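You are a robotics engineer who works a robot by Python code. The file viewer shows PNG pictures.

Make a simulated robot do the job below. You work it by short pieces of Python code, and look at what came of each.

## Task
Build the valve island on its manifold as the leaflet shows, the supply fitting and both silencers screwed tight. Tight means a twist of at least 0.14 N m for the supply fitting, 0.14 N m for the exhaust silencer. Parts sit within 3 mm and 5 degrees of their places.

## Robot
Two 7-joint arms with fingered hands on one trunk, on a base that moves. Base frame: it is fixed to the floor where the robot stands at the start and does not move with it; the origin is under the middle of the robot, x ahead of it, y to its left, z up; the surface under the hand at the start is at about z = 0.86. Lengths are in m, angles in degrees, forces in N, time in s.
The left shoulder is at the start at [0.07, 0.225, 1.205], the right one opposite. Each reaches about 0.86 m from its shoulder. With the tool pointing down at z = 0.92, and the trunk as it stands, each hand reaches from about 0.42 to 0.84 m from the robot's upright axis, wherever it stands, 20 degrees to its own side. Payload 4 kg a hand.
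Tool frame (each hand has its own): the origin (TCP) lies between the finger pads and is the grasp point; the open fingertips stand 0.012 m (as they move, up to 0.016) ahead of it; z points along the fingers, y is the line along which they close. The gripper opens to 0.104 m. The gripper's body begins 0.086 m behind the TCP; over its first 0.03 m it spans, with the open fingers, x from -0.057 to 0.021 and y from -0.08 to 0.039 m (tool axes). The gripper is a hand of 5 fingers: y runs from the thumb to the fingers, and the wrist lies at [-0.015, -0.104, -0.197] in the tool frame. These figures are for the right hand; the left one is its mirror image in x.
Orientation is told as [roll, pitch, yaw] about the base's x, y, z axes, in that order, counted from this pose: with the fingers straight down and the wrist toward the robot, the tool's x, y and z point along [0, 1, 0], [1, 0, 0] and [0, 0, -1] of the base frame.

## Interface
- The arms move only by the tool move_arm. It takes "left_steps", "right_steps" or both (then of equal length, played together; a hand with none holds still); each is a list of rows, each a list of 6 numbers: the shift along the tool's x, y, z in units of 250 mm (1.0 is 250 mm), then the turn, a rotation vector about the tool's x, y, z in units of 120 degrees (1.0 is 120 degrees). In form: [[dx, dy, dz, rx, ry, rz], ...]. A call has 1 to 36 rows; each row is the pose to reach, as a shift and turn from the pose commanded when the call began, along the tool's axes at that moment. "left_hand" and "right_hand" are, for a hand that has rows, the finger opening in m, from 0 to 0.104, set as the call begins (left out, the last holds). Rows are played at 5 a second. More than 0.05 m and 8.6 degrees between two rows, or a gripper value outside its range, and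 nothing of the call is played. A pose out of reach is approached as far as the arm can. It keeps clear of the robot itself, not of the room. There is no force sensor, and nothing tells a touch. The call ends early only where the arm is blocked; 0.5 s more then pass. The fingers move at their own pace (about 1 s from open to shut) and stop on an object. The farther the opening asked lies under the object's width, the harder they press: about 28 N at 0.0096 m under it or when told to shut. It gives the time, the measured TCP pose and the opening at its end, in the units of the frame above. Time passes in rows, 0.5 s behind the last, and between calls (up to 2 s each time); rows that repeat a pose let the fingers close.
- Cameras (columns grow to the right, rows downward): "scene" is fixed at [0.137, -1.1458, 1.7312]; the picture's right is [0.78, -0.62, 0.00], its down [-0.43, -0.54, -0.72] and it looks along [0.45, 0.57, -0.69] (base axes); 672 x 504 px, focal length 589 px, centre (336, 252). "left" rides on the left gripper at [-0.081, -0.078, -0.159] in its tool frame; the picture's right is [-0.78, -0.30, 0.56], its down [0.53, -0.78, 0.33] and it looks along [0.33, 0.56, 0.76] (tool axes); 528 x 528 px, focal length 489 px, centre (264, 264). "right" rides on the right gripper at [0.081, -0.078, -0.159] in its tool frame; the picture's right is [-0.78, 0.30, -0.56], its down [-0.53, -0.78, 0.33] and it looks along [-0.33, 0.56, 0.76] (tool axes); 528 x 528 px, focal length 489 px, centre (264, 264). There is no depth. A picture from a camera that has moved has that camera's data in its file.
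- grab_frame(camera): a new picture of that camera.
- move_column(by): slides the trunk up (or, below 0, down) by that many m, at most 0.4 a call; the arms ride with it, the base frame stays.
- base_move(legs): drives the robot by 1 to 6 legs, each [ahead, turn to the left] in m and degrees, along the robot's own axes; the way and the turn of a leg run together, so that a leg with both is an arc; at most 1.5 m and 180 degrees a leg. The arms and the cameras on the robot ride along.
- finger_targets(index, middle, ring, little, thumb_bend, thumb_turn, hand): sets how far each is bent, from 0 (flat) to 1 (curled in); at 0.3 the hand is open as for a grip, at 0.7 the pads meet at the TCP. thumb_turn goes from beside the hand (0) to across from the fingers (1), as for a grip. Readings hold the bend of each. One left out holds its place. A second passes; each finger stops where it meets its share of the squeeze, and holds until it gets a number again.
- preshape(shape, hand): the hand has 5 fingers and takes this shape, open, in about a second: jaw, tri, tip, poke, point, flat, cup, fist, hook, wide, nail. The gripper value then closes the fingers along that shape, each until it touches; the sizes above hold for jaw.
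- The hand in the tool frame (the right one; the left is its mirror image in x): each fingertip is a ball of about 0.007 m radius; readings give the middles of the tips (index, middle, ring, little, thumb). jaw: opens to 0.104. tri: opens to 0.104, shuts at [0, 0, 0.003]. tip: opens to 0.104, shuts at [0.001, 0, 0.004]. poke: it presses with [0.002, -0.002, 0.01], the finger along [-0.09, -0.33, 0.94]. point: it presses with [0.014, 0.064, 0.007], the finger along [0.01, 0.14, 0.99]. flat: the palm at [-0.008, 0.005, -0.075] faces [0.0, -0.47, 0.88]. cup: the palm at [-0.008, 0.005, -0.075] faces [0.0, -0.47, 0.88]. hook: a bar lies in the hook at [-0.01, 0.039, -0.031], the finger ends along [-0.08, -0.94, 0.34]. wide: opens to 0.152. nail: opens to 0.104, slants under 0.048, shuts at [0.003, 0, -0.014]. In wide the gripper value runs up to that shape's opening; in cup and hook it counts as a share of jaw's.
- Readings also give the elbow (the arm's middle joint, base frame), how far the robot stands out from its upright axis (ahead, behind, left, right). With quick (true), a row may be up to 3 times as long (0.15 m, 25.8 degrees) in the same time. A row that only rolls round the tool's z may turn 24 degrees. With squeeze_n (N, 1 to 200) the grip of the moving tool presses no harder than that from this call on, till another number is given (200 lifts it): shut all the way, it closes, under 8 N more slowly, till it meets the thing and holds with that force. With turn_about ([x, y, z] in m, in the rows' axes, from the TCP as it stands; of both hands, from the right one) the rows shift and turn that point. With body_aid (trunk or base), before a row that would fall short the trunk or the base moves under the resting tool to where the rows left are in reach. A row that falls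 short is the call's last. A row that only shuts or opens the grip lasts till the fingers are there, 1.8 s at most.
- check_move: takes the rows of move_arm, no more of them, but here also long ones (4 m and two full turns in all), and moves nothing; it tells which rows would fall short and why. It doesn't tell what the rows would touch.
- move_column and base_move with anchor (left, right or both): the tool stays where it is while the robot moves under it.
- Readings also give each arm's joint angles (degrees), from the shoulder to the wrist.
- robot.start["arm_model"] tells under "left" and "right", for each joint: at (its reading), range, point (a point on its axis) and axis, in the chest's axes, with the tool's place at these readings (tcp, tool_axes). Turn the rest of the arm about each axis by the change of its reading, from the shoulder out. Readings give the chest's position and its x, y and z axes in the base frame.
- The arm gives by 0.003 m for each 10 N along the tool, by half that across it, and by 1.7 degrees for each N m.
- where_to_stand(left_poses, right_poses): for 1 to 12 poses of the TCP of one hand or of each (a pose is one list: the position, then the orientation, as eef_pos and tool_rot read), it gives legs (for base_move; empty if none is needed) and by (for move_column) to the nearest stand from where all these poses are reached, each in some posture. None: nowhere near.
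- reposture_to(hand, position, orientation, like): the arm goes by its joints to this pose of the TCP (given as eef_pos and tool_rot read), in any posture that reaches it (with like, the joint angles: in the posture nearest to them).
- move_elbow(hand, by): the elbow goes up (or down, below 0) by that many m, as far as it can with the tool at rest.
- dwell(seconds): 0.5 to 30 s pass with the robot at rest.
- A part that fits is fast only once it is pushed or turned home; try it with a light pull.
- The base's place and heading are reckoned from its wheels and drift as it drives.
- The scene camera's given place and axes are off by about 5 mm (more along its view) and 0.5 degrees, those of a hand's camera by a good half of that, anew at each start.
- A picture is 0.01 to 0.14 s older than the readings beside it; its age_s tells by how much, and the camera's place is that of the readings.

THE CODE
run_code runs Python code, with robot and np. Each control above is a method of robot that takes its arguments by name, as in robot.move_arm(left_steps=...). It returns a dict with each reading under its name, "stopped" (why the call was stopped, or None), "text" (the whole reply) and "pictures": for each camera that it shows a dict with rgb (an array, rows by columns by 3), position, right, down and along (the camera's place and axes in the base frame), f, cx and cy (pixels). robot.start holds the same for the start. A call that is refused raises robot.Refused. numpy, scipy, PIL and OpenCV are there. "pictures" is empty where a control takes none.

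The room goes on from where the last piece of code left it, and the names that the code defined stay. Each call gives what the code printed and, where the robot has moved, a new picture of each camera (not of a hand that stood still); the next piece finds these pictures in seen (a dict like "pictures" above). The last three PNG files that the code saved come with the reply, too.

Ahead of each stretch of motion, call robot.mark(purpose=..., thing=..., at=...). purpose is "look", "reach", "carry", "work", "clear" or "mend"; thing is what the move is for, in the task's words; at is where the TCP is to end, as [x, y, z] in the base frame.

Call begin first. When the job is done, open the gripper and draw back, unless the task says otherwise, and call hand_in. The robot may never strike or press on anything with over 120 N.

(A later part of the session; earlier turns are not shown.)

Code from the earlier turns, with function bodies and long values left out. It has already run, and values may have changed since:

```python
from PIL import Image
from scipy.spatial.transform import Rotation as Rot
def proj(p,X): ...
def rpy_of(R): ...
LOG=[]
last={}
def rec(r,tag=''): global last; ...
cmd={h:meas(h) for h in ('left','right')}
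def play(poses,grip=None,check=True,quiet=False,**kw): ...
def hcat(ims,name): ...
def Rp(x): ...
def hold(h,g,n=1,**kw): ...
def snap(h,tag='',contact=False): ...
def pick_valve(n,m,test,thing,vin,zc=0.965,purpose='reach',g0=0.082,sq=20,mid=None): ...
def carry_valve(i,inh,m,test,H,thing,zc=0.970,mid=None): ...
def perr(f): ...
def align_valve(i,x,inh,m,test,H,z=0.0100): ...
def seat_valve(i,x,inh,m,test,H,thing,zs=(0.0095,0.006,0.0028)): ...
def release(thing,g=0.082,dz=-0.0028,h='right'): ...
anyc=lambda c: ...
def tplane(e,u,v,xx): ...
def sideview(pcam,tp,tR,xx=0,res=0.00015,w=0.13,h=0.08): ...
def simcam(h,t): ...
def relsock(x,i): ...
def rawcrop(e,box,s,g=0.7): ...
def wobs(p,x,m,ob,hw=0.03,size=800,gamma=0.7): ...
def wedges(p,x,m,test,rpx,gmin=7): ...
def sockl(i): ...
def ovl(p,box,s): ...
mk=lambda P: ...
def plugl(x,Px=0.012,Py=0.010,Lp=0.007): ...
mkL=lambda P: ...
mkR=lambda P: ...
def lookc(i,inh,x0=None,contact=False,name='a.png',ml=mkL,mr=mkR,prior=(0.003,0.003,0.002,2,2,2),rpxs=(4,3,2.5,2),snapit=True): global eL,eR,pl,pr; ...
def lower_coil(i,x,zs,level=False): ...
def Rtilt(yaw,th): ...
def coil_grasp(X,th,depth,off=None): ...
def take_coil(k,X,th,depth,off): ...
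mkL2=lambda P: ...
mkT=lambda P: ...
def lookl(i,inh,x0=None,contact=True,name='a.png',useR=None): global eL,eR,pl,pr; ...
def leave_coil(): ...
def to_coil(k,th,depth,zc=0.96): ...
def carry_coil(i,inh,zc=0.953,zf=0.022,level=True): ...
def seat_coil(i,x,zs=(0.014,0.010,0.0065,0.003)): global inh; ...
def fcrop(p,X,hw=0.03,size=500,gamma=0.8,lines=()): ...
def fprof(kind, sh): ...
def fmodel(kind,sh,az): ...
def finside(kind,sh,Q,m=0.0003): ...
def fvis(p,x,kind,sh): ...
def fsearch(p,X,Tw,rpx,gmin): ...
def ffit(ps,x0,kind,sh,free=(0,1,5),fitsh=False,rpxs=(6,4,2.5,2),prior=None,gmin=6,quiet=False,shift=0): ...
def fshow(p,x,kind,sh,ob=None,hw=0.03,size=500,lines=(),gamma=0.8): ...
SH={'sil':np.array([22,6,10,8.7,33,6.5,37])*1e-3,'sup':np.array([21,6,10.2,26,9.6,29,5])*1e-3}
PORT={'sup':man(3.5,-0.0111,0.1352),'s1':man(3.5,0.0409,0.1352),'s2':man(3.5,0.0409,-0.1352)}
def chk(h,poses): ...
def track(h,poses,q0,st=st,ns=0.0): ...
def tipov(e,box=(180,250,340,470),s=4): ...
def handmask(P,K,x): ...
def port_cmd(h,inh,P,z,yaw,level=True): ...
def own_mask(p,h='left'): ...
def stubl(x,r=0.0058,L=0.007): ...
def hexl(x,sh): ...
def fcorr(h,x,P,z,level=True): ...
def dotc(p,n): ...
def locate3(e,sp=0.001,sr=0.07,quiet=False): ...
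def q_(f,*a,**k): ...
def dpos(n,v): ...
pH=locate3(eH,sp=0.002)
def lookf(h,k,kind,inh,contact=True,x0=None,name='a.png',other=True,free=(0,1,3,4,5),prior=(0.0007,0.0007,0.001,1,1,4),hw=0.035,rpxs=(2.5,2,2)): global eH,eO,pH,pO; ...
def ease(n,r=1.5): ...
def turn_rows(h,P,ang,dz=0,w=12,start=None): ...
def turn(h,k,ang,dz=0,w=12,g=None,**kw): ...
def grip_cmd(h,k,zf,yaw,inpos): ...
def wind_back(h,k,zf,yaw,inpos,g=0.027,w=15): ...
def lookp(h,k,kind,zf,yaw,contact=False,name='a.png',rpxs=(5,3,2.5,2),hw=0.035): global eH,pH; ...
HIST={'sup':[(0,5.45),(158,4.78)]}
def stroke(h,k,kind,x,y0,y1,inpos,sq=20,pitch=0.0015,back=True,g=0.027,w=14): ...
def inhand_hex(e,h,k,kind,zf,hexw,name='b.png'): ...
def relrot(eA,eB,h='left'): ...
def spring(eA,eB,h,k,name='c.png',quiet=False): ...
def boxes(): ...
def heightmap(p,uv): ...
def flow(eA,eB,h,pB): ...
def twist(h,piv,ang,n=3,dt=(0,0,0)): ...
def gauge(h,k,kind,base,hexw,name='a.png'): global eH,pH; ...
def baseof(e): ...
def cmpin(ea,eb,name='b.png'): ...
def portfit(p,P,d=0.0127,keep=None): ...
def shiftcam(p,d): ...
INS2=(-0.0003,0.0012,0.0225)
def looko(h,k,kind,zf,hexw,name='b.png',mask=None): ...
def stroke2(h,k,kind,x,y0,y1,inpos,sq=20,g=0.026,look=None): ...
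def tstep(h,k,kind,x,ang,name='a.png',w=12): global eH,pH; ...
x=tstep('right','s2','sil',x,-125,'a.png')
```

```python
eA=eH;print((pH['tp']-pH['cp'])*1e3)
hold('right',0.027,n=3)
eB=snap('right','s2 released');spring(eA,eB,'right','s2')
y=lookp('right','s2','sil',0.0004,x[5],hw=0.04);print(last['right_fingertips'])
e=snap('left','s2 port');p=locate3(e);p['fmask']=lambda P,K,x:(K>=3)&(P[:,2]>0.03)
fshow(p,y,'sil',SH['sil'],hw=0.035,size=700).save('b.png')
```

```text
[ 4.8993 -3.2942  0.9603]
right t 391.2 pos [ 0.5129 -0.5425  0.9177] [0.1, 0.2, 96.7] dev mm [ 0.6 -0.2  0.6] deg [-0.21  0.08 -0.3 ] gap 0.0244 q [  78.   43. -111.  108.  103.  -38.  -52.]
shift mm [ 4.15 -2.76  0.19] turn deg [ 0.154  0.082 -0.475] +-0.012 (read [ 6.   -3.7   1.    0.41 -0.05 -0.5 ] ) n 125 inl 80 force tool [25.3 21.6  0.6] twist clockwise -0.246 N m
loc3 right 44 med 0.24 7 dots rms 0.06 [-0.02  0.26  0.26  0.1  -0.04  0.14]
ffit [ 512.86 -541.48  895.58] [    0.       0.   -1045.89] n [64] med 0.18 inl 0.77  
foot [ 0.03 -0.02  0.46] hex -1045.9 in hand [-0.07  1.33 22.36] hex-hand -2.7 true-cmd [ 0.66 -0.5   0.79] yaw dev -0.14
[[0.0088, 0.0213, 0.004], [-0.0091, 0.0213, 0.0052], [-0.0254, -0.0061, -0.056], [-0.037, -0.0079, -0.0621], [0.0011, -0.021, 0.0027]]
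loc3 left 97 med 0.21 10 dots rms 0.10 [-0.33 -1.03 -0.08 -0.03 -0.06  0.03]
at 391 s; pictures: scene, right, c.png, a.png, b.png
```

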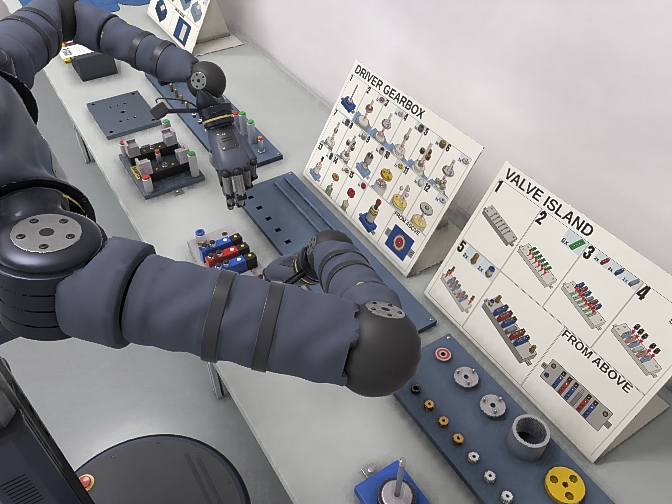

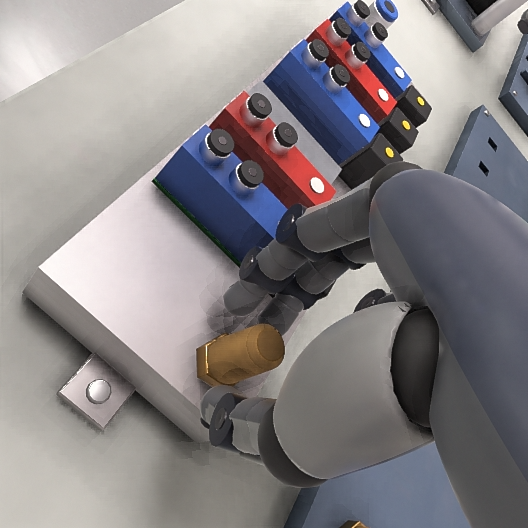

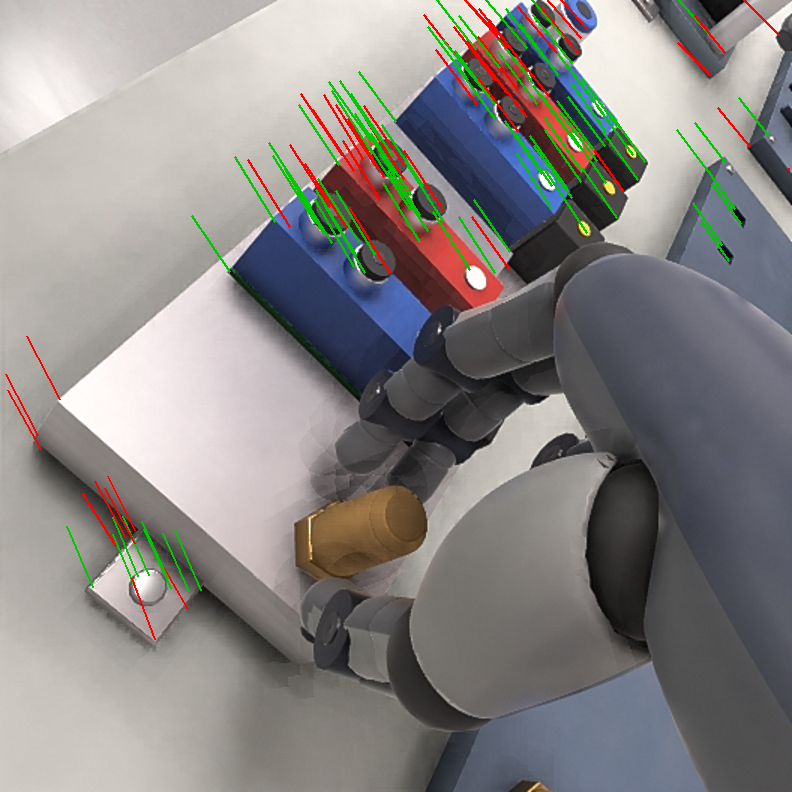

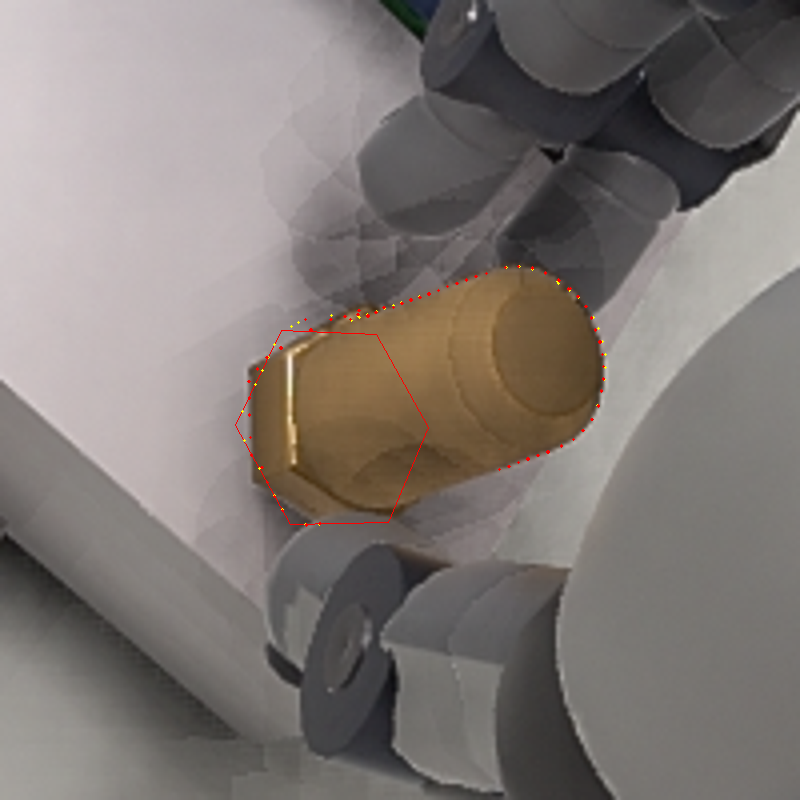

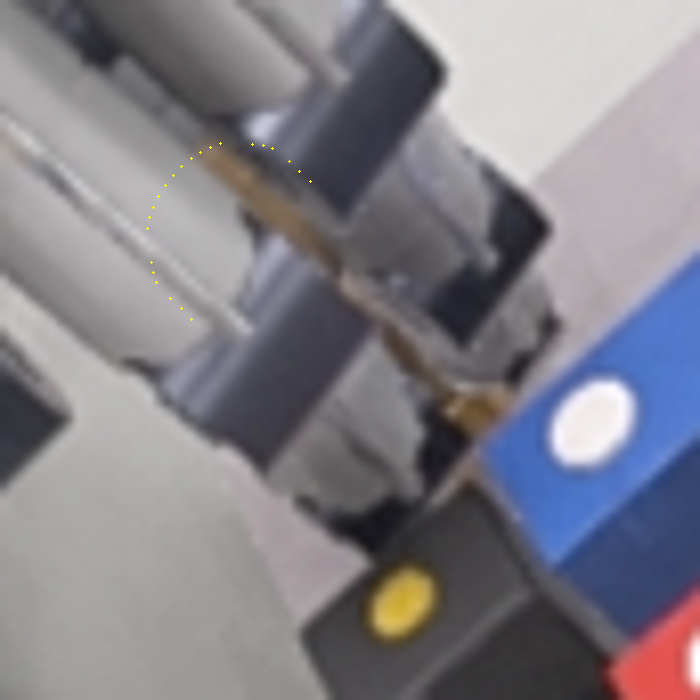

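```python
import inspect
eR0=snap('right','s2 open');eL0=snap('left','s2 obs');eS0=snap('scene','s')
Image.fromarray(eR0['rgb']).resize((900,900),Image.LANCZOS).save('a.png')
Image.fromarray(eL0['rgb']).resize((900,900),Image.LANCZOS).save('b.png')
Image.fromarray(eS0['rgb']).resize((1344,1008),Image.LANCZOS).save('c.png')
```

```text
at 391 s; pictures: a.png, b.png, c.png
```

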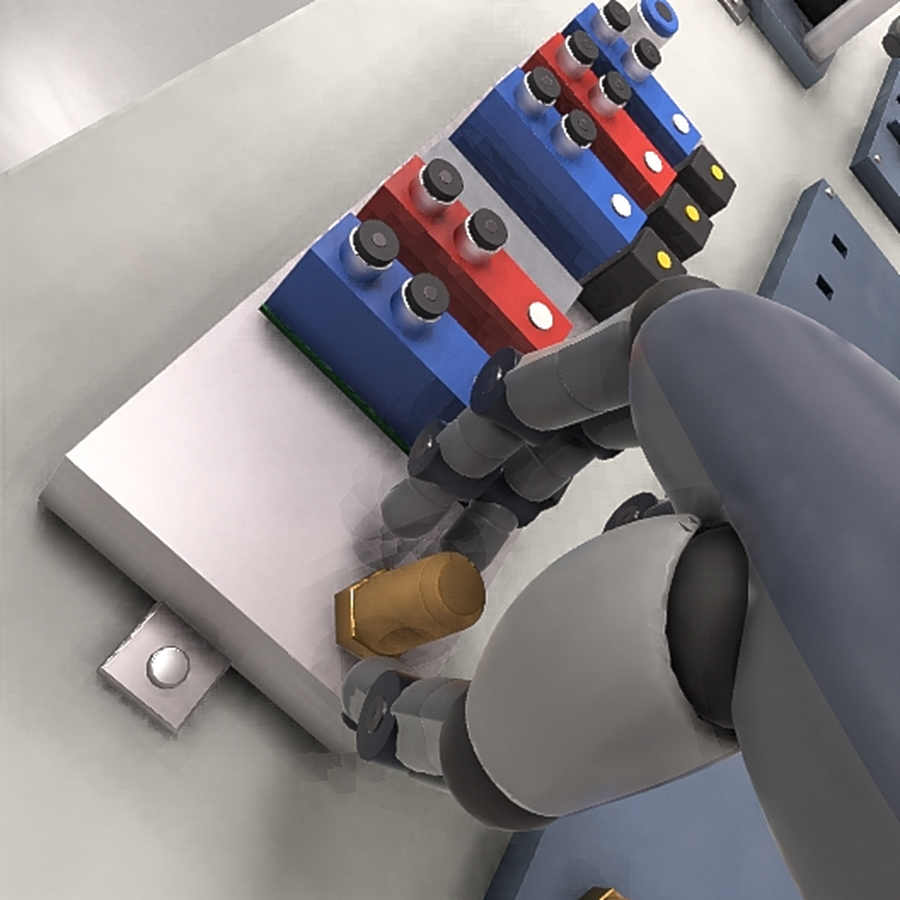

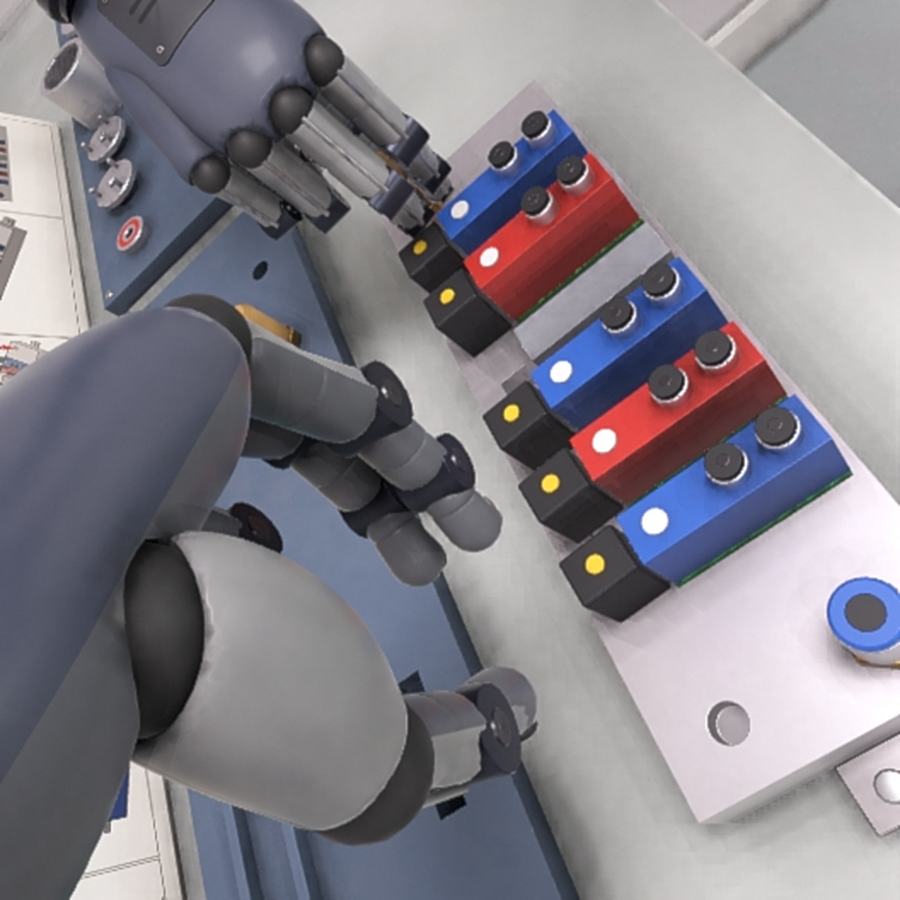

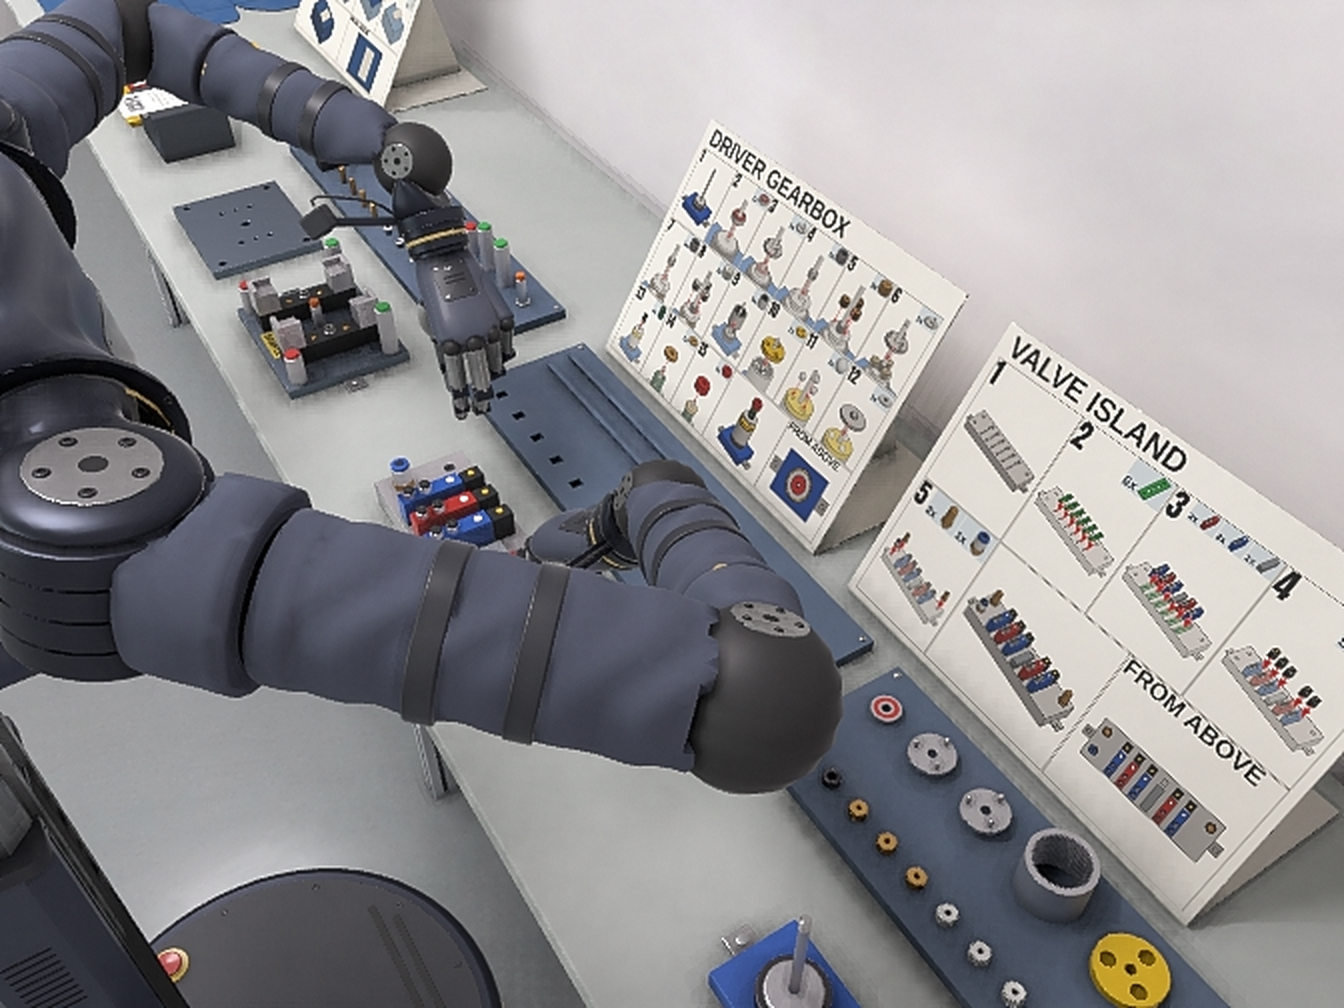

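```python
def hexscan(p,k,kind,zf,guess,step=10,show_=True):
    out=[]
    y=ffit([p],np.r_[PORT[k]+[0,0,zf],0,0,guess],kind,SH[kind],free=(0,1),rpxs=(4,2.5),quiet=True)
    for d in np.arange(-30,30,step):
        y1=y.copy();y1[5]+=d;y1=ffit([p],y1,kind,SH[kind],free=(0,1,5),rpxs=(3,2,2),quiet=True,prior=(0.0004,0.0004,1,1,1,40));ob=ffit.ob[0]
        P_,T_,K_=fmodel(kind,SH[kind],ob[0]);m=K_[ob[1]]<=2;X=P_[ob[1]][m]@Rp(y1).T+y1[:3];sc=np.exp(-0.5*(np.linalg.norm(proj(p,X)-ob[2][m],axis=1)/0.7)**2).sum()
        out.append((sc,y1,ob))
        if show_: print(d,'score %.1f hex %.1f'%(sc,y1[5]),np.round((y1[:2]-PORT[k][:2])*1e3,2))
    return max(out,key=lambda o:o[0])
pR0=locate3(eR0,sp=0.001);pR0['fmask']=own_mask(pR0,'right')
sc,y,ob=hexscan(pR0,'s2','sil',0.0004,-1045.9+30)
im1=fshow(pR0,y,'sil',SH['sil'],ob,hw=0.025,size=800,lines=hexl(y,SH['sil'])[:1])
im0,b,s_=fcrop(pR0,y[:3]+[0,0,0.014],0.025,800,0.7,())
hcat([im1,im0],'a.png')
print([ (e.get('tag'),) for e in LOG[-10:]])
print(last['right_fingertips'],last['right_finger_gap'])
print(SH)
```

```text
loc3 right 46 med 0.28 7 dots rms 0.06 [-0.04  0.25  0.3   0.08 -0.04  0.13]
-30 score 12.7 hex -1047.3 [0.07 0.06]
-20 score 18.5 hex -1018.9 [0.07 0.02]
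-10 score 21.2 hex -1018.5 [0.07 0.01]
0 score 21.5 hex -1018.7 [0.07 0.  ]
10 score 18.2 hex -1017.9 [0.08 0.02]
20 score 0.5 hex -1015.9 [0.07 0.01]
[('s2 port',), ('s2 port',), ('s2 port',), ('s2 tight',), ('s2 released',), ('s2 port',), ('s2 port',), ('s2 open',), ('s2 obs',), ('s',)]
[[0.0088, 0.0213, 0.004], [-0.0091, 0.0213, 0.0052], [-0.0254, -0.0061, -0.056], [-0.037, -0.0079, -0.0621], [0.0011, -0.021, 0.0027]] 0.0244
{'sil': array([0.0199, 0.0077, 0.0096, 0.0084, 0.0359, 0.0068, 0.0386]), 'sup': array([0.0199, 0.008 , 0.01  , 0.0261, 0.0091, 0.0297, 0.0048])}
at 391 s; pictures: a.png
```

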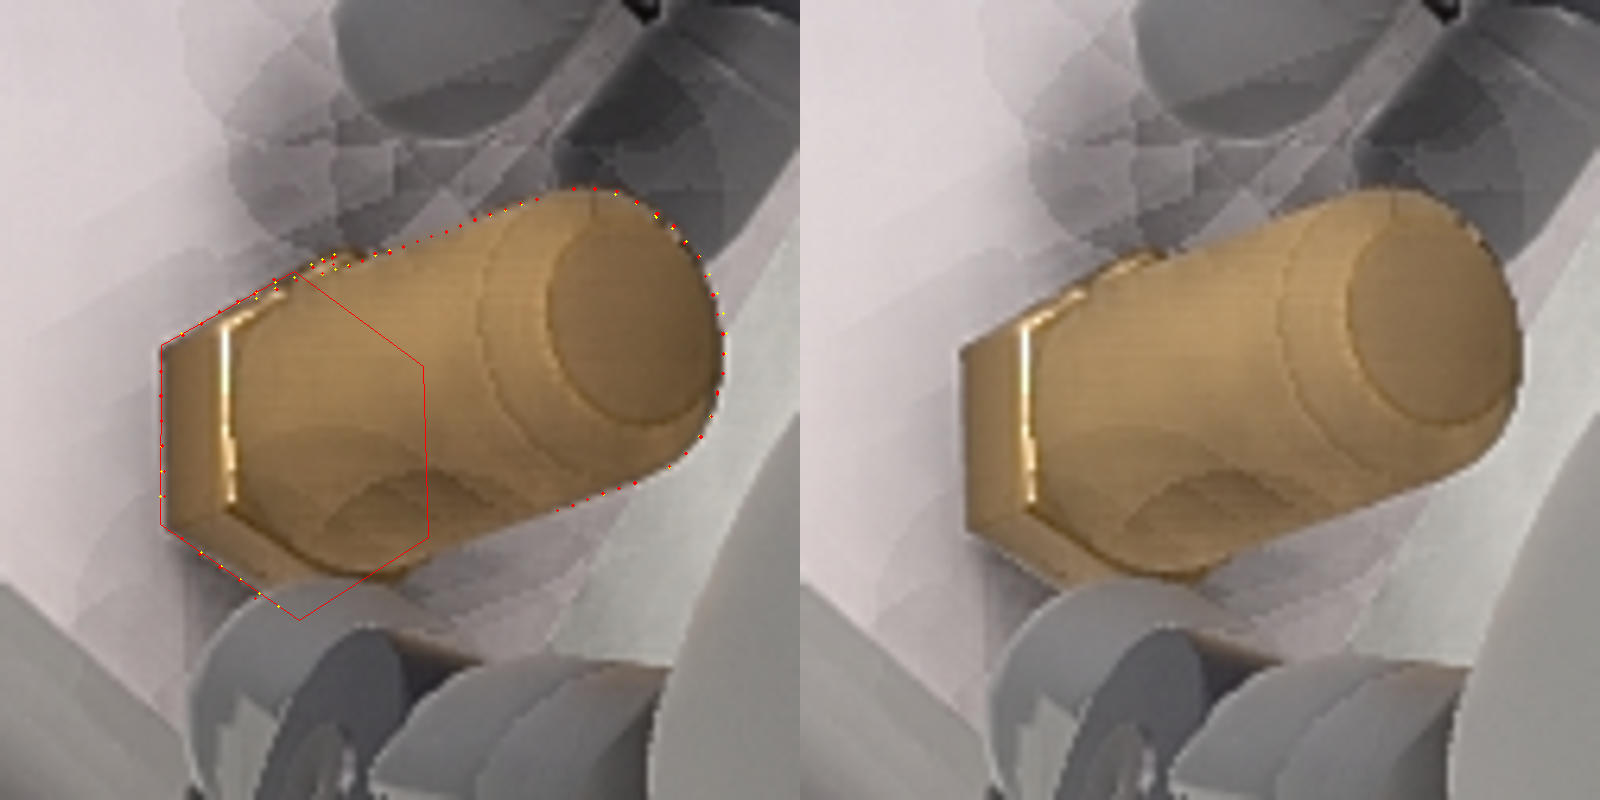

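```python
xs2=y.copy();xs2[2]=PORT['s2'][2]+0.00045
robot.mark(purpose='work',thing='exhaust silencer (right)',at=[round(float(v),4) for v in cmd['right'][0]])
wind_back('right','s2',0.0004,165,(-0.0003,0.0012,0.0215),g=0.027,w=18)
hold('right',0,n=1,squeeze_n=20,quiet=True)
print(last['right_finger_gap'],last['right_fingertips'])
xs2=tstep('right','s2','sil',xs2,-45,w=14)
```

```text
right t 393.1 pos [ 0.5141 -0.5404  0.9168] [-0.1, 0.2, 164.8] dev mm [0.6 1.3 0.5] deg [ 0.04 -0.22 -0.2 ] gap 0.0252 q [  77.   24. -106.   88.  115.  -80. -113.]
0.0104 [[0.0096, 0.0107, 0.0043], [-0.0084, 0.0119, 0.0048], [-0.0252, -0.0071, -0.057], [-0.0355, -0.0085, -0.0629], [0.0001, -0.0135, 0.0032]]
loc3 right 28 med 0.13 2 dots rms 0.04 [ 0.31  0.32 -0.32 -0.07 -0.03  0.08]
hand 120.0 hex -1055.2 moved -36.5 of -45.0 score 18.5 xy [0.03 0.02] yaw dev cam -0.05 read -0.10 gap 0.0089 [0.0107, 0.011, 0.0038] [-0.0086, 0.0109, 0.0033] [-0.0015, -0.0122, 0.0015]
at 396 s; pictures: scene, right, a.png
```

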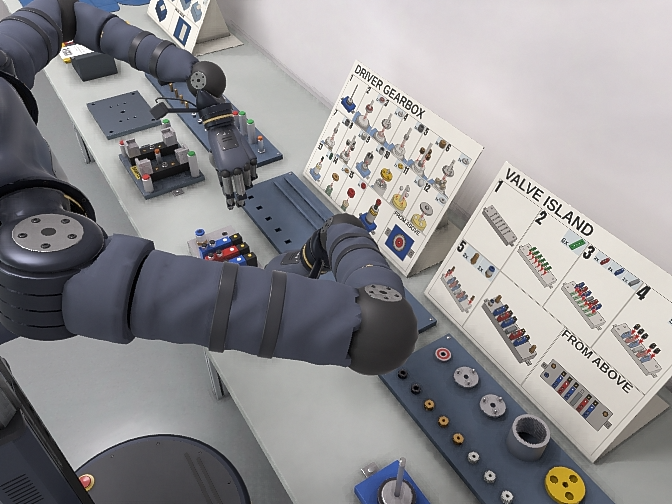

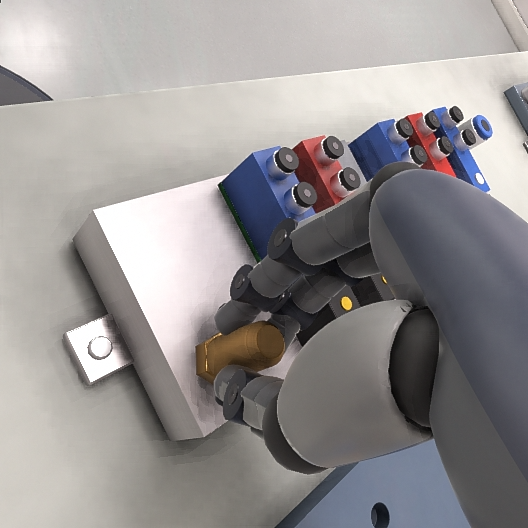

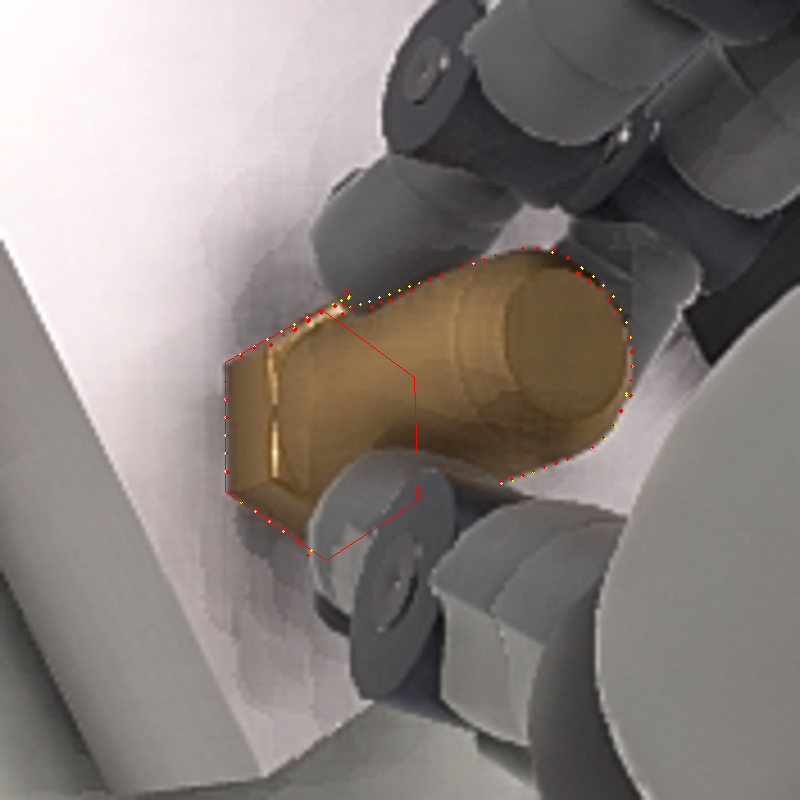

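```python
xs2=tstep('right','s2','sil',xs2,-18,w=12)
```

```text
loc3 right 36 med 0.16 6 dots rms 0.06 [-0.26  1.05  0.11  0.02 -0.07 -0.03]
hand 102.0 hex -1060.8 moved -5.6 of -18.0 score 19.0 xy [0.08 0.1 ] yaw dev cam 0.13 read 0.20 gap 0.0079 [0.0092, 0.0089, 0.0045] [-0.0086, 0.0109, 0.0033] [-0.0044, -0.0114, 0.0015]
at 397 s; pictures: scene, right, a.png
```

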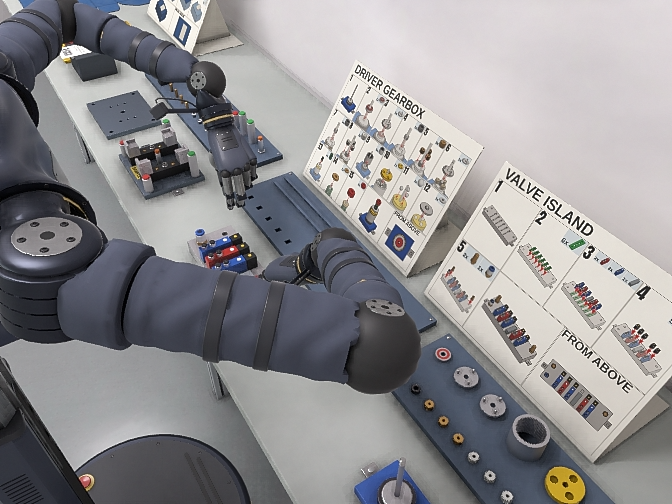

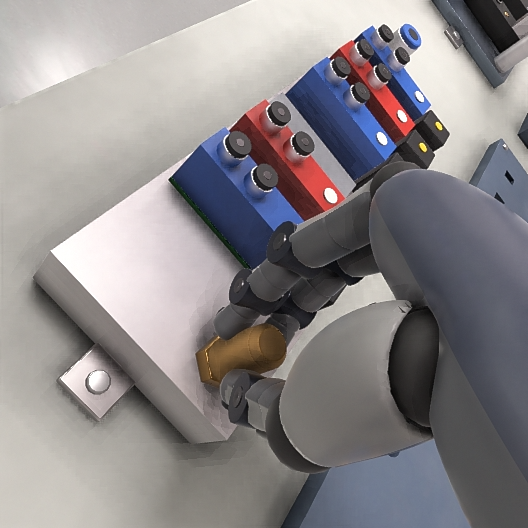

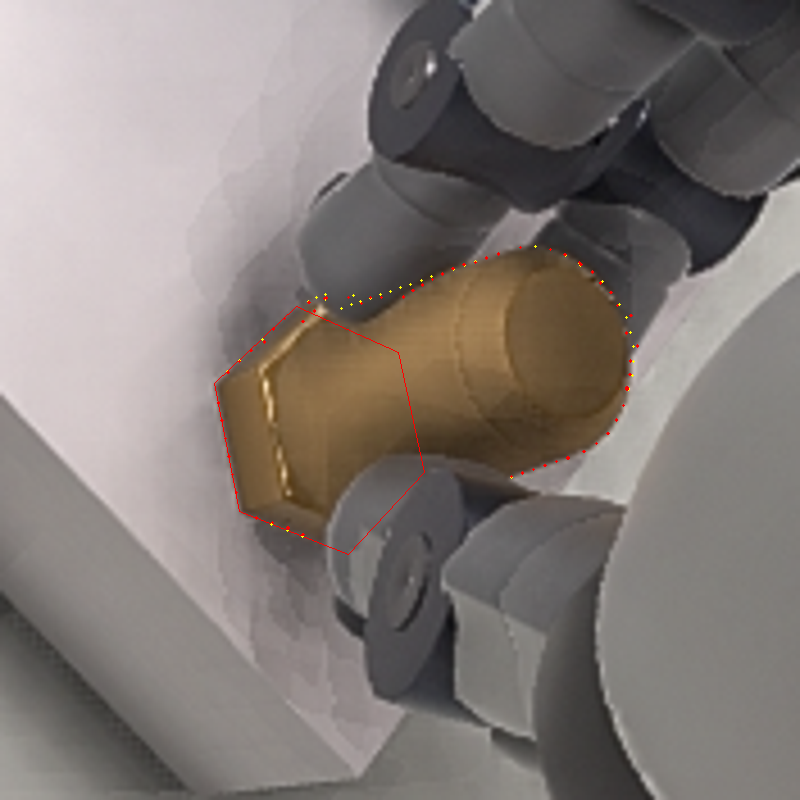

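```python
wind_back('right','s2',0.0003,106,(-0.005,0.0008,0.0195),g=0.028)
hold('right',0.028,n=1,squeeze_n=200,quiet=True) if False else None
eF=snap('right','s2 free');base=baseof(eF)
xs2=lookp('right','s2','sil',0.0003,xs2[5])
print(last['right_fingertips'], last['text'][-600:])
```

```text
right t 398.7 pos [ 0.5083 -0.5441  0.9147] [0.0, 0.2, 106.0] dev mm [ 0.5 -0.9  0.5] deg [-0.19 -0.06  0.  ] gap 0.0294 q [  78.   42. -110.  106.  108.  -43.  -64.]
loc3 right 36 med 1.43 4 dots rms 0.08 [ 0.43  0.33 -0.44 -0.04  0.02 -0.13]
ffit [ 513.01 -541.4   894.97] [    0.       0.   -1062.16] n [64] med 0.26 inl 0.73  
foot [ 0.17  0.06 -0.15] hex -1062.2 in hand [-4.58  1.11 19.71] hex-hand -28.0 true-cmd [ 1.05 -0.45  0.46] yaw dev -0.15
[[0.0098, 0.0204, 0.0037], [-0.0085, 0.0212, 0.0041], [-0.0253, -0.0071, -0.0549], [-0.0361, -0.0074, -0.0624], [-0.0008, -0.0218, 0.0028]] 6, 0.58, 1.0]
right_fingertips: [[0.0098, 0.0204, 0.0037], [-0.0085, 0.0212, 0.0041], [-0.0253, -0.0071, -0.0549], [-0.0361, -0.0074, -0.0624], [-0.0008, -0.0218, 0.0028]]
right_joint angles: [78.1, 41.5, -109.7, 105.7, 108.5, -43.3, -63.6]
right_elbow: [0.4085, -0.8809, 1.2433]
right joints allow a turn about the tool's z of: [20.0, -160.0]
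trunk travel left (down, up): [-0.799, 0.141]
robot x, y, heading: [0.1283, -0.4212, -5.5]
stands out: [0.499, 0.27, 0.575, 0.503]
chest position: [0.1318, -0.4237, 1.3026]
chest axes: [[0.9951, -0.0992, -0.0002], [0.0992, 0.9951, 0.0], [0.0002, 0.0, 1.0]]
at 399 s; pictures: scene, right, a.png
```

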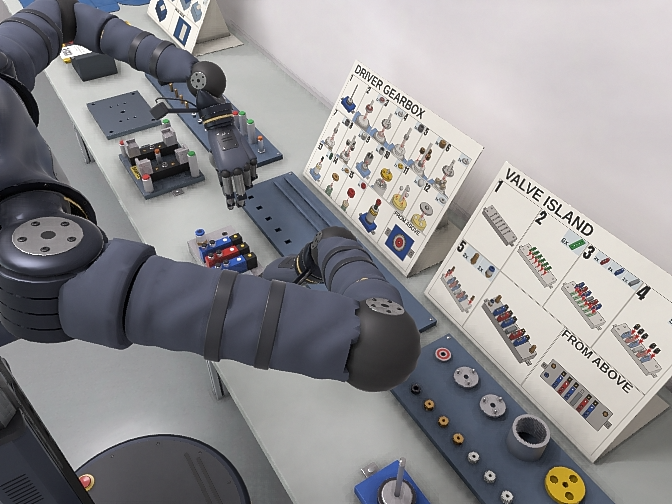

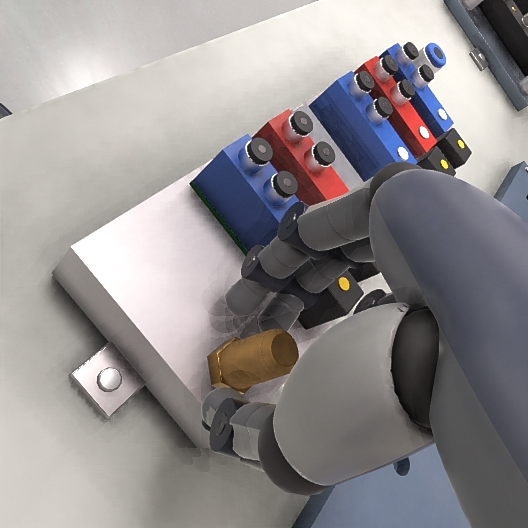

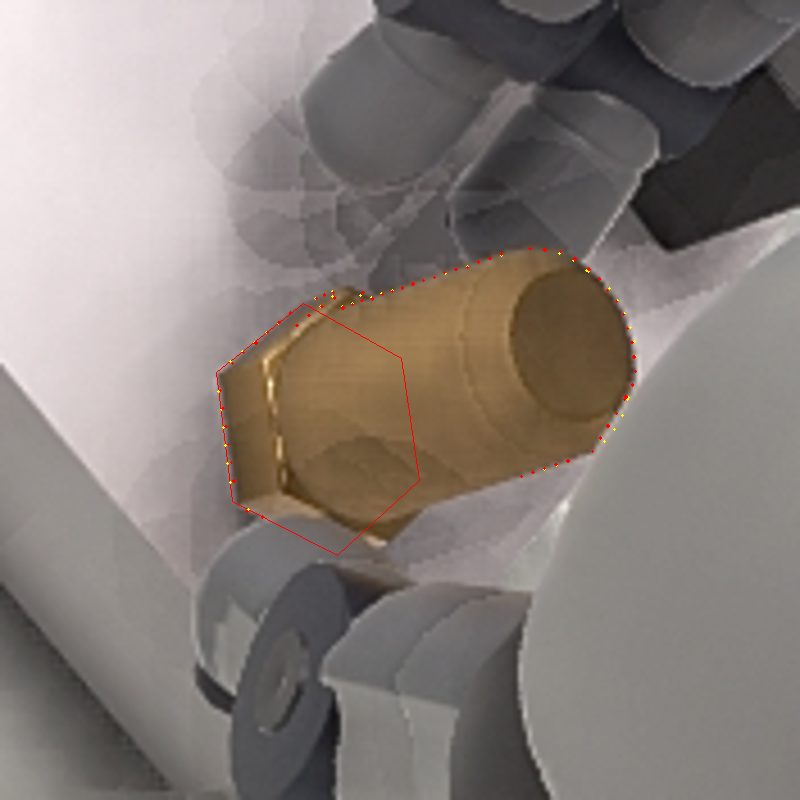

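```python
for sp,sr in ((0.001,0.1),(0.002,0.1),(0.003,0.15),(0.0005,0.05)):
    p=locate3(eF,sp=sp,sr=sr);print(np.round((p['tp']-eF['cp'])*1e3,2),np.round(np.degrees(Rot.from_matrix(p['tR']@eF['cR'].T).as_rotvec()),2))
print(base)
```

```text
loc3 right 37 med 0.22 4 dots rms 0.05 [ 0.4   0.33 -0.42 -0.05  0.01 -0.15]
[ 1.03 -0.45  0.49] [-0.22 -0.01 -0.16]
loc3 right 39 med 1.02 3 dots rms 0.06 [ 0.41  0.34 -0.45 -0.03  0.02 -0.13]
[ 1.04 -0.44  0.46] [-0.2  -0.   -0.15]
loc3 right 39 med 1.00 3 dots rms 0.05 [ 0.4   0.33 -0.43 -0.03  0.01 -0.14]
[ 1.03 -0.45  0.47] [-0.2  -0.01 -0.16]
loc3 right 39 med 1.19 6 dots rms 0.09 [ 0.45  0.33 -0.45 -0.04  0.02 -0.13]
[ 1.08 -0.44  0.46] [-0.21 -0.01 -0.15]
(array([ 0.001 , -0.0004,  0.0005]), array([-0.2028, -0.0104, -0.1598]))
at 399 s; pictures: none, as the robot has not moved
```

```python
play({'right':[(cmd['right'][0]+cmd['right'][1]@np.array([0.0004,0.0002,0]),cmd['right'][1])]},check=False,squeeze_n=200,quiet=True)
r=robot.finger_targets(middle=0.8,thumb_bend=0.8,hand='right');rec(r,'s2 pinch')
print(last['right_fingertips'])
xs2=gauge('right','s2','sil',base,xs2[5],name='b.png')
```

```text
[[0.0098, 0.0204, 0.0037], [-0.0109, 0.015, 0.0021], [-0.0253, -0.0071, -0.0549], [-0.0361, -0.0074, -0.0624], [0.006, -0.0057, 0.0027]]
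loc3 right 43 med 0.48 5 dots rms 0.07 [-0.05  0.85 -0.39  0.07 -0.03  0.05]
hand 106.0 hex -1062.0 centre in hand [-3.6  3.6] give deg [ 0.03 -0.16  0.21] force tool [ 7.9 18.3 -2.3] TWIST 0.219
   tips [[9.8, 20.4], [-10.9, 15.0], [6.0, -5.7]] angles [ 51. 123. 316.] dist [21.5 13.5 13.4]
at 400 s; pictures: scene, right, b.png
```

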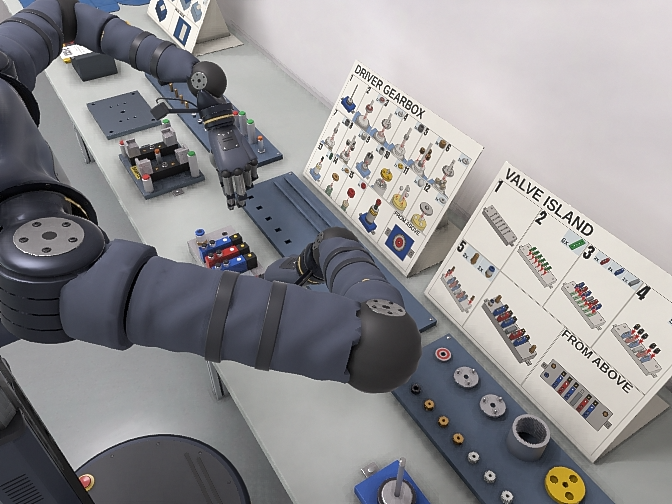

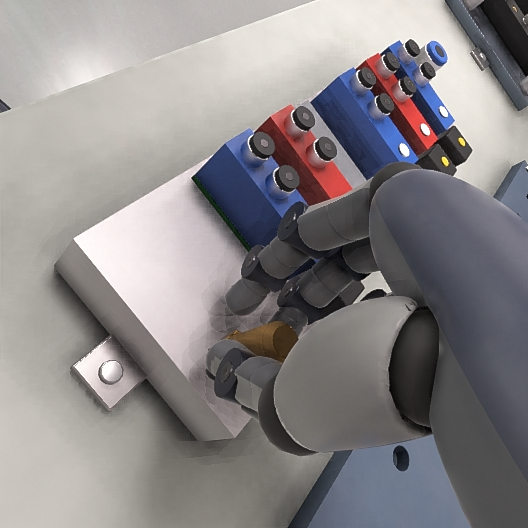

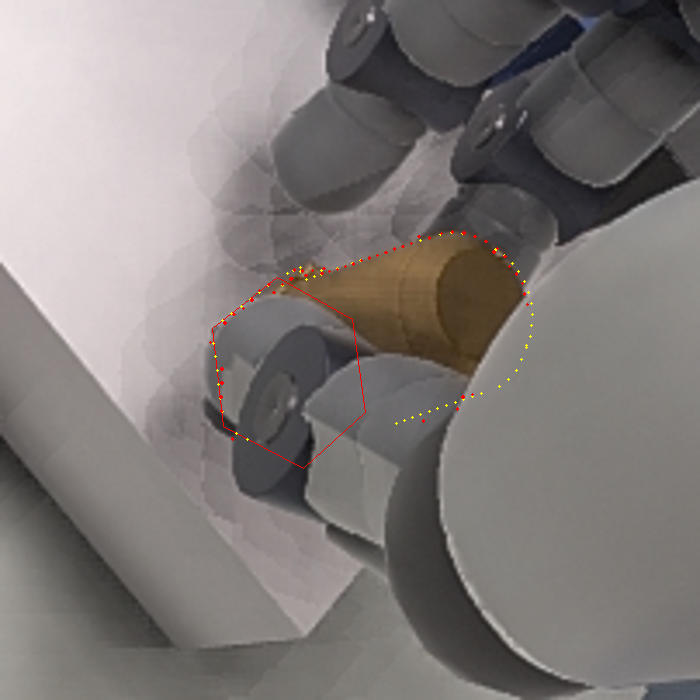

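```python
eP0=eH
twist('right',(-0.007,0.012,0),-13)
xs2=gauge('right','s2','sil',base,xs2[5],name='b.png');eP1=eH
```

```text
loc3 right 69 med 0.16 7 dots rms 0.31 [-0.46  0.17 -1.02  0.11 -0.24  0.09]
hand 93.0 hex -1061.4 centre in hand [-8.5 -3.3] give deg [ 0.29 -0.04  0.09] force tool [ -6.3 -26.3   0.6] TWIST -0.147
   tips [[8.5, 22.7], [-9.6, 9.8], [5.1, 12.9]] angles [57. 95. 50.] dist [31.1 13.2 21.1]
at 401 s; pictures: scene, right, b.png
```

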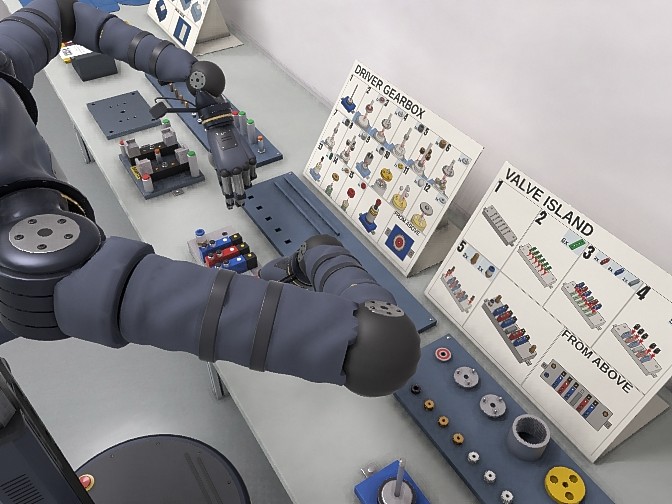

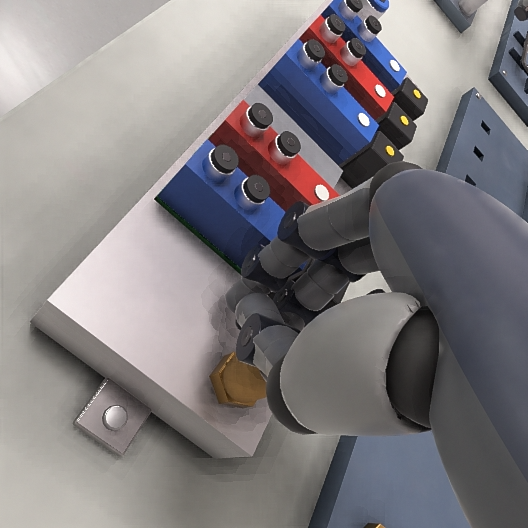

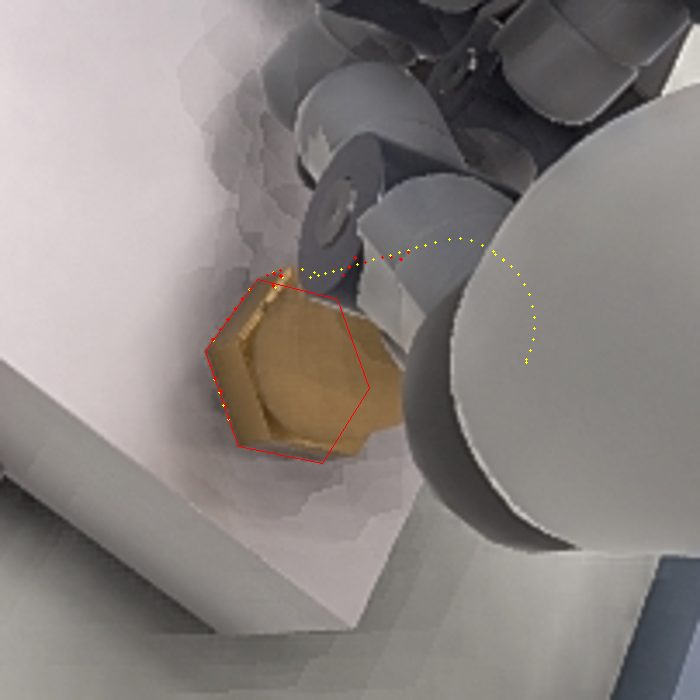

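```python
print(LOG[-1].keys())
idx=[i for i,e in enumerate(LOG) if e.get('tag','').startswith('sup') and e['cam']=='left']
for i in idx[-22:]:
    e=LOG[i];print(i,e['tag'],e.get('t'),np.round(e['cp'],4),np.round(rpy_of(e['cR'])[2],1),e.get('tips'))
print('spring pinch vs free');
print(np.round(eF['cR'].T@(eP0['cp']-eF['cp'])*1e3,2))
spring(eP0,eF,'right','s2')
```

```text
dict_keys(['position', 'right', 'down', 'along', 'f', 'cx', 'cy', 'age_s', 'rgb', 'cam', 'tag', 't', 'tp', 'tR', 'tips', 'q', 'i', 'cp', 'cR', 'contact', '_tp'])
183 sup end 268.9 [ 0.4906 -0.2689  0.9185] 110.0 [[-0.0092  0.0112  0.0031]
 [ 0.0101  0.0132  0.0026]
 [ 0.0262 -0.0049 -0.0659]
 [ 0.0369 -0.0068 -0.0695]
 [-0.0004 -0.0133  0.0018]]
184 sup port 272.8 [ 0.4884 -0.2673  0.9193] -72.0 [[-0.0094  0.0201  0.004 ]
 [ 0.0094  0.0199  0.003 ]
 [ 0.025  -0.0069 -0.0545]
 [ 0.037  -0.0086 -0.062 ]
 [-0.0006 -0.0221  0.0031]]
185 sup end 277.9 [ 0.4907 -0.2691  0.9178] 110.0 [[-0.0087  0.0099  0.0027]
 [ 0.009   0.012   0.0045]
 [ 0.0252 -0.0046 -0.0668]
 [ 0.0368 -0.0058 -0.0708]
 [ 0.0003 -0.0137  0.0033]]
186 sup port 281.8 [ 0.4884 -0.2673  0.9185] -72.0 [[-0.0091  0.0195  0.0032]
 [ 0.0085  0.0208  0.0045]
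 [ 0.0257 -0.0065 -0.0561]
 [ 0.036  -0.0085 -0.062 ]
 [ 0.0006 -0.0218  0.0027]]
187 sup end 286.4 [ 0.4907 -0.2691  0.9168] 110.0 [[-0.0091  0.0106  0.0039]
 [ 0.0098  0.0127  0.003 ]
 [ 0.0255 -0.0034 -0.0657]
 [ 0.037  -0.0046 -0.0716]
 [ 0.0001 -0.0127  0.0016]]
188 sup port 290.4 [ 0.4884 -0.2673  0.9174] -72.0 [[-0.0086  0.0202  0.004 ]
 [ 0.0094  0.0215  0.0043]
 [ 0.0247 -0.0076 -0.0554]
 [ 0.036  -0.0087 -0.0621]
 [-0.0004 -0.0214  0.0033]]
189 sup end 295.3 [ 0.4907 -0.2691  0.9158] 110.0 [[-0.0091  0.0107  0.0024]
 [ 0.0103  0.0136  0.004 ]
 [ 0.0247 -0.0039 -0.0656]
 [ 0.0374 -0.005  -0.0707]
 [ 0.0002 -0.0127  0.0019]]
190 sup port 299.2 [ 0.4884 -0.2673  0.9165] -72.0 [[-0.0082  0.0199  0.0024]
 [ 0.0096  0.0198  0.0039]
 [ 0.0256 -0.0072 -0.0553]
 [ 0.036  -0.0075 -0.0619]
 [ 0.     -0.0219  0.0032]]
191 sup end 304.1 [ 0.4907 -0.2691  0.9148] 110.0 [[-0.0096  0.0107  0.003 ]
 [ 0.0097  0.0149  0.004 ]
 [ 0.0257 -0.0049 -0.0657]
 [ 0.0361 -0.0061 -0.0699]
 [-0.001  -0.0127  0.0022]]
192 sup port 308.6 [ 0.4884 -0.2673  0.9155] -72.0 [[-0.0078  0.0214  0.0039]
 [ 0.0091  0.02    0.0042]
 [ 0.025  -0.0072 -0.0552]
 [ 0.0359 -0.0078 -0.0629]
 [ 0.     -0.0222  0.0022]]
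193 sup tight 311.8 [ 0.4894 -0.2668  0.9154] -117.0 [[-0.0092  0.008   0.0034]
 [ 0.01    0.013   0.0035]
 [ 0.0247 -0.004  -0.0658]
 [ 0.0369 -0.0048 -0.0711]
 [-0.0015 -0.0117  0.0026]]
194 sup tight 313.1 [ 0.49   -0.2668  0.9153] -142.0 [[-0.0079  0.0066  0.0025]
 [ 0.0148  0.0112  0.0021]
 [ 0.0247 -0.004  -0.0658]
 [ 0.0369 -0.0048 -0.0711]
 [-0.0035 -0.0084  0.0011]]
195 sup released 315.1 [ 0.49   -0.2668  0.9153] -142.0 [[-0.0089  0.0226  0.0039]
 [ 0.0095  0.022   0.0046]
 [ 0.0248 -0.0078 -0.0562]
 [ 0.0364 -0.0079 -0.0618]
 [-0.0001 -0.0232  0.0033]]
196 sup port 317.2 [ 0.4932 -0.2655  0.915 ] -64.0 [[-0.0089  0.0226  0.0039]
 [ 0.0095  0.022   0.0046]
 [ 0.0248 -0.0078 -0.0562]
 [ 0.0364 -0.0079 -0.0618]
 [-0.0001 -0.0232  0.0033]]
197 sup pinched 318.1 [ 0.4932 -0.2655  0.915 ] -64.0 [[-0.0076  0.0164  0.0035]
 [ 0.0095  0.022   0.0046]
 [ 0.0248 -0.0078 -0.0562]
 [ 0.0364 -0.0079 -0.0618]
 [-0.001  -0.0108  0.0021]]
198 sup tight 319.3 [ 0.4963 -0.2661  0.915 ] -77.0 [[-0.0081  0.0179  0.0032]
 [ 0.0095  0.022   0.0046]
 [ 0.0248 -0.0078 -0.0562]
 [ 0.0364 -0.0079 -0.0618]
 [-0.0038 -0.0096  0.0031]]
199 sup tight 320.2 [ 0.4991 -0.2669  0.915 ] -87.0 [[-0.007   0.0168  0.0028]
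 [ 0.0095  0.022   0.0046]
 [ 0.0248 -0.0078 -0.0562]
 [ 0.0364 -0.0079 -0.0618]
 [-0.0071 -0.0107  0.0034]]
200 sup released 321.7 [ 0.4991 -0.2669  0.915 ] -87.0 [[-0.0076  0.0236  0.004 ]
 [ 0.0094  0.0268  0.0042]
 [ 0.0248 -0.0078 -0.0562]
 [ 0.0364 -0.0079 -0.0618]
 [-0.0009 -0.0249  0.0024]]
201 sup port 321.7 [ 0.4991 -0.2669  0.915 ] -87.0 [[-0.0076  0.0236  0.004 ]
 [ 0.0094  0.0268  0.0042]
 [ 0.0248 -0.0078 -0.0562]
 [ 0.0364 -0.0079 -0.0618]
 [-0.0009 -0.0249  0.0024]]
202 sup released 321.7 [ 0.4991 -0.2669  0.915 ] -87.0 [[-0.0076  0.0236  0.004 ]
 [ 0.0094  0.0268  0.0042]
 [ 0.0248 -0.0078 -0.0562]
 [ 0.0364 -0.0079 -0.0618]
 [-0.0009 -0.0249  0.0024]]
204 sup released 322.7 [ 0.4991 -0.2669  0.915 ] -87.0 [[-0.0076  0.0236  0.004 ]
 [ 0.0088  0.0278  0.0046]
 [ 0.0248 -0.0078 -0.0562]
 [ 0.0364 -0.0079 -0.0618]
 [-0.0005 -0.0251  0.0032]]
205 sup released 324.2 [ 0.4991 -0.2669  0.915 ] -87.0 [[-0.0078  0.0213  0.0036]
 [ 0.0092  0.0196  0.004 ]
 [ 0.0248 -0.0071 -0.055 ]
 [ 0.0356 -0.0088 -0.0618]
 [ 0.     -0.0223  0.0019]]
spring pinch vs free
[ 0.4  0.2 -0. ]
shift mm [ 1.51 -2.3  -0.53] turn deg [-0.003 -0.219  0.246] +-0.009 (read [ 2.   -1.4  -0.8  -0.07 -0.12  0.  ] ) n 129 inl 96 force tool [ 5.5 17.5 -1.8] twist clockwise 0.227 N m
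at 401 s; pictures: c.png
```

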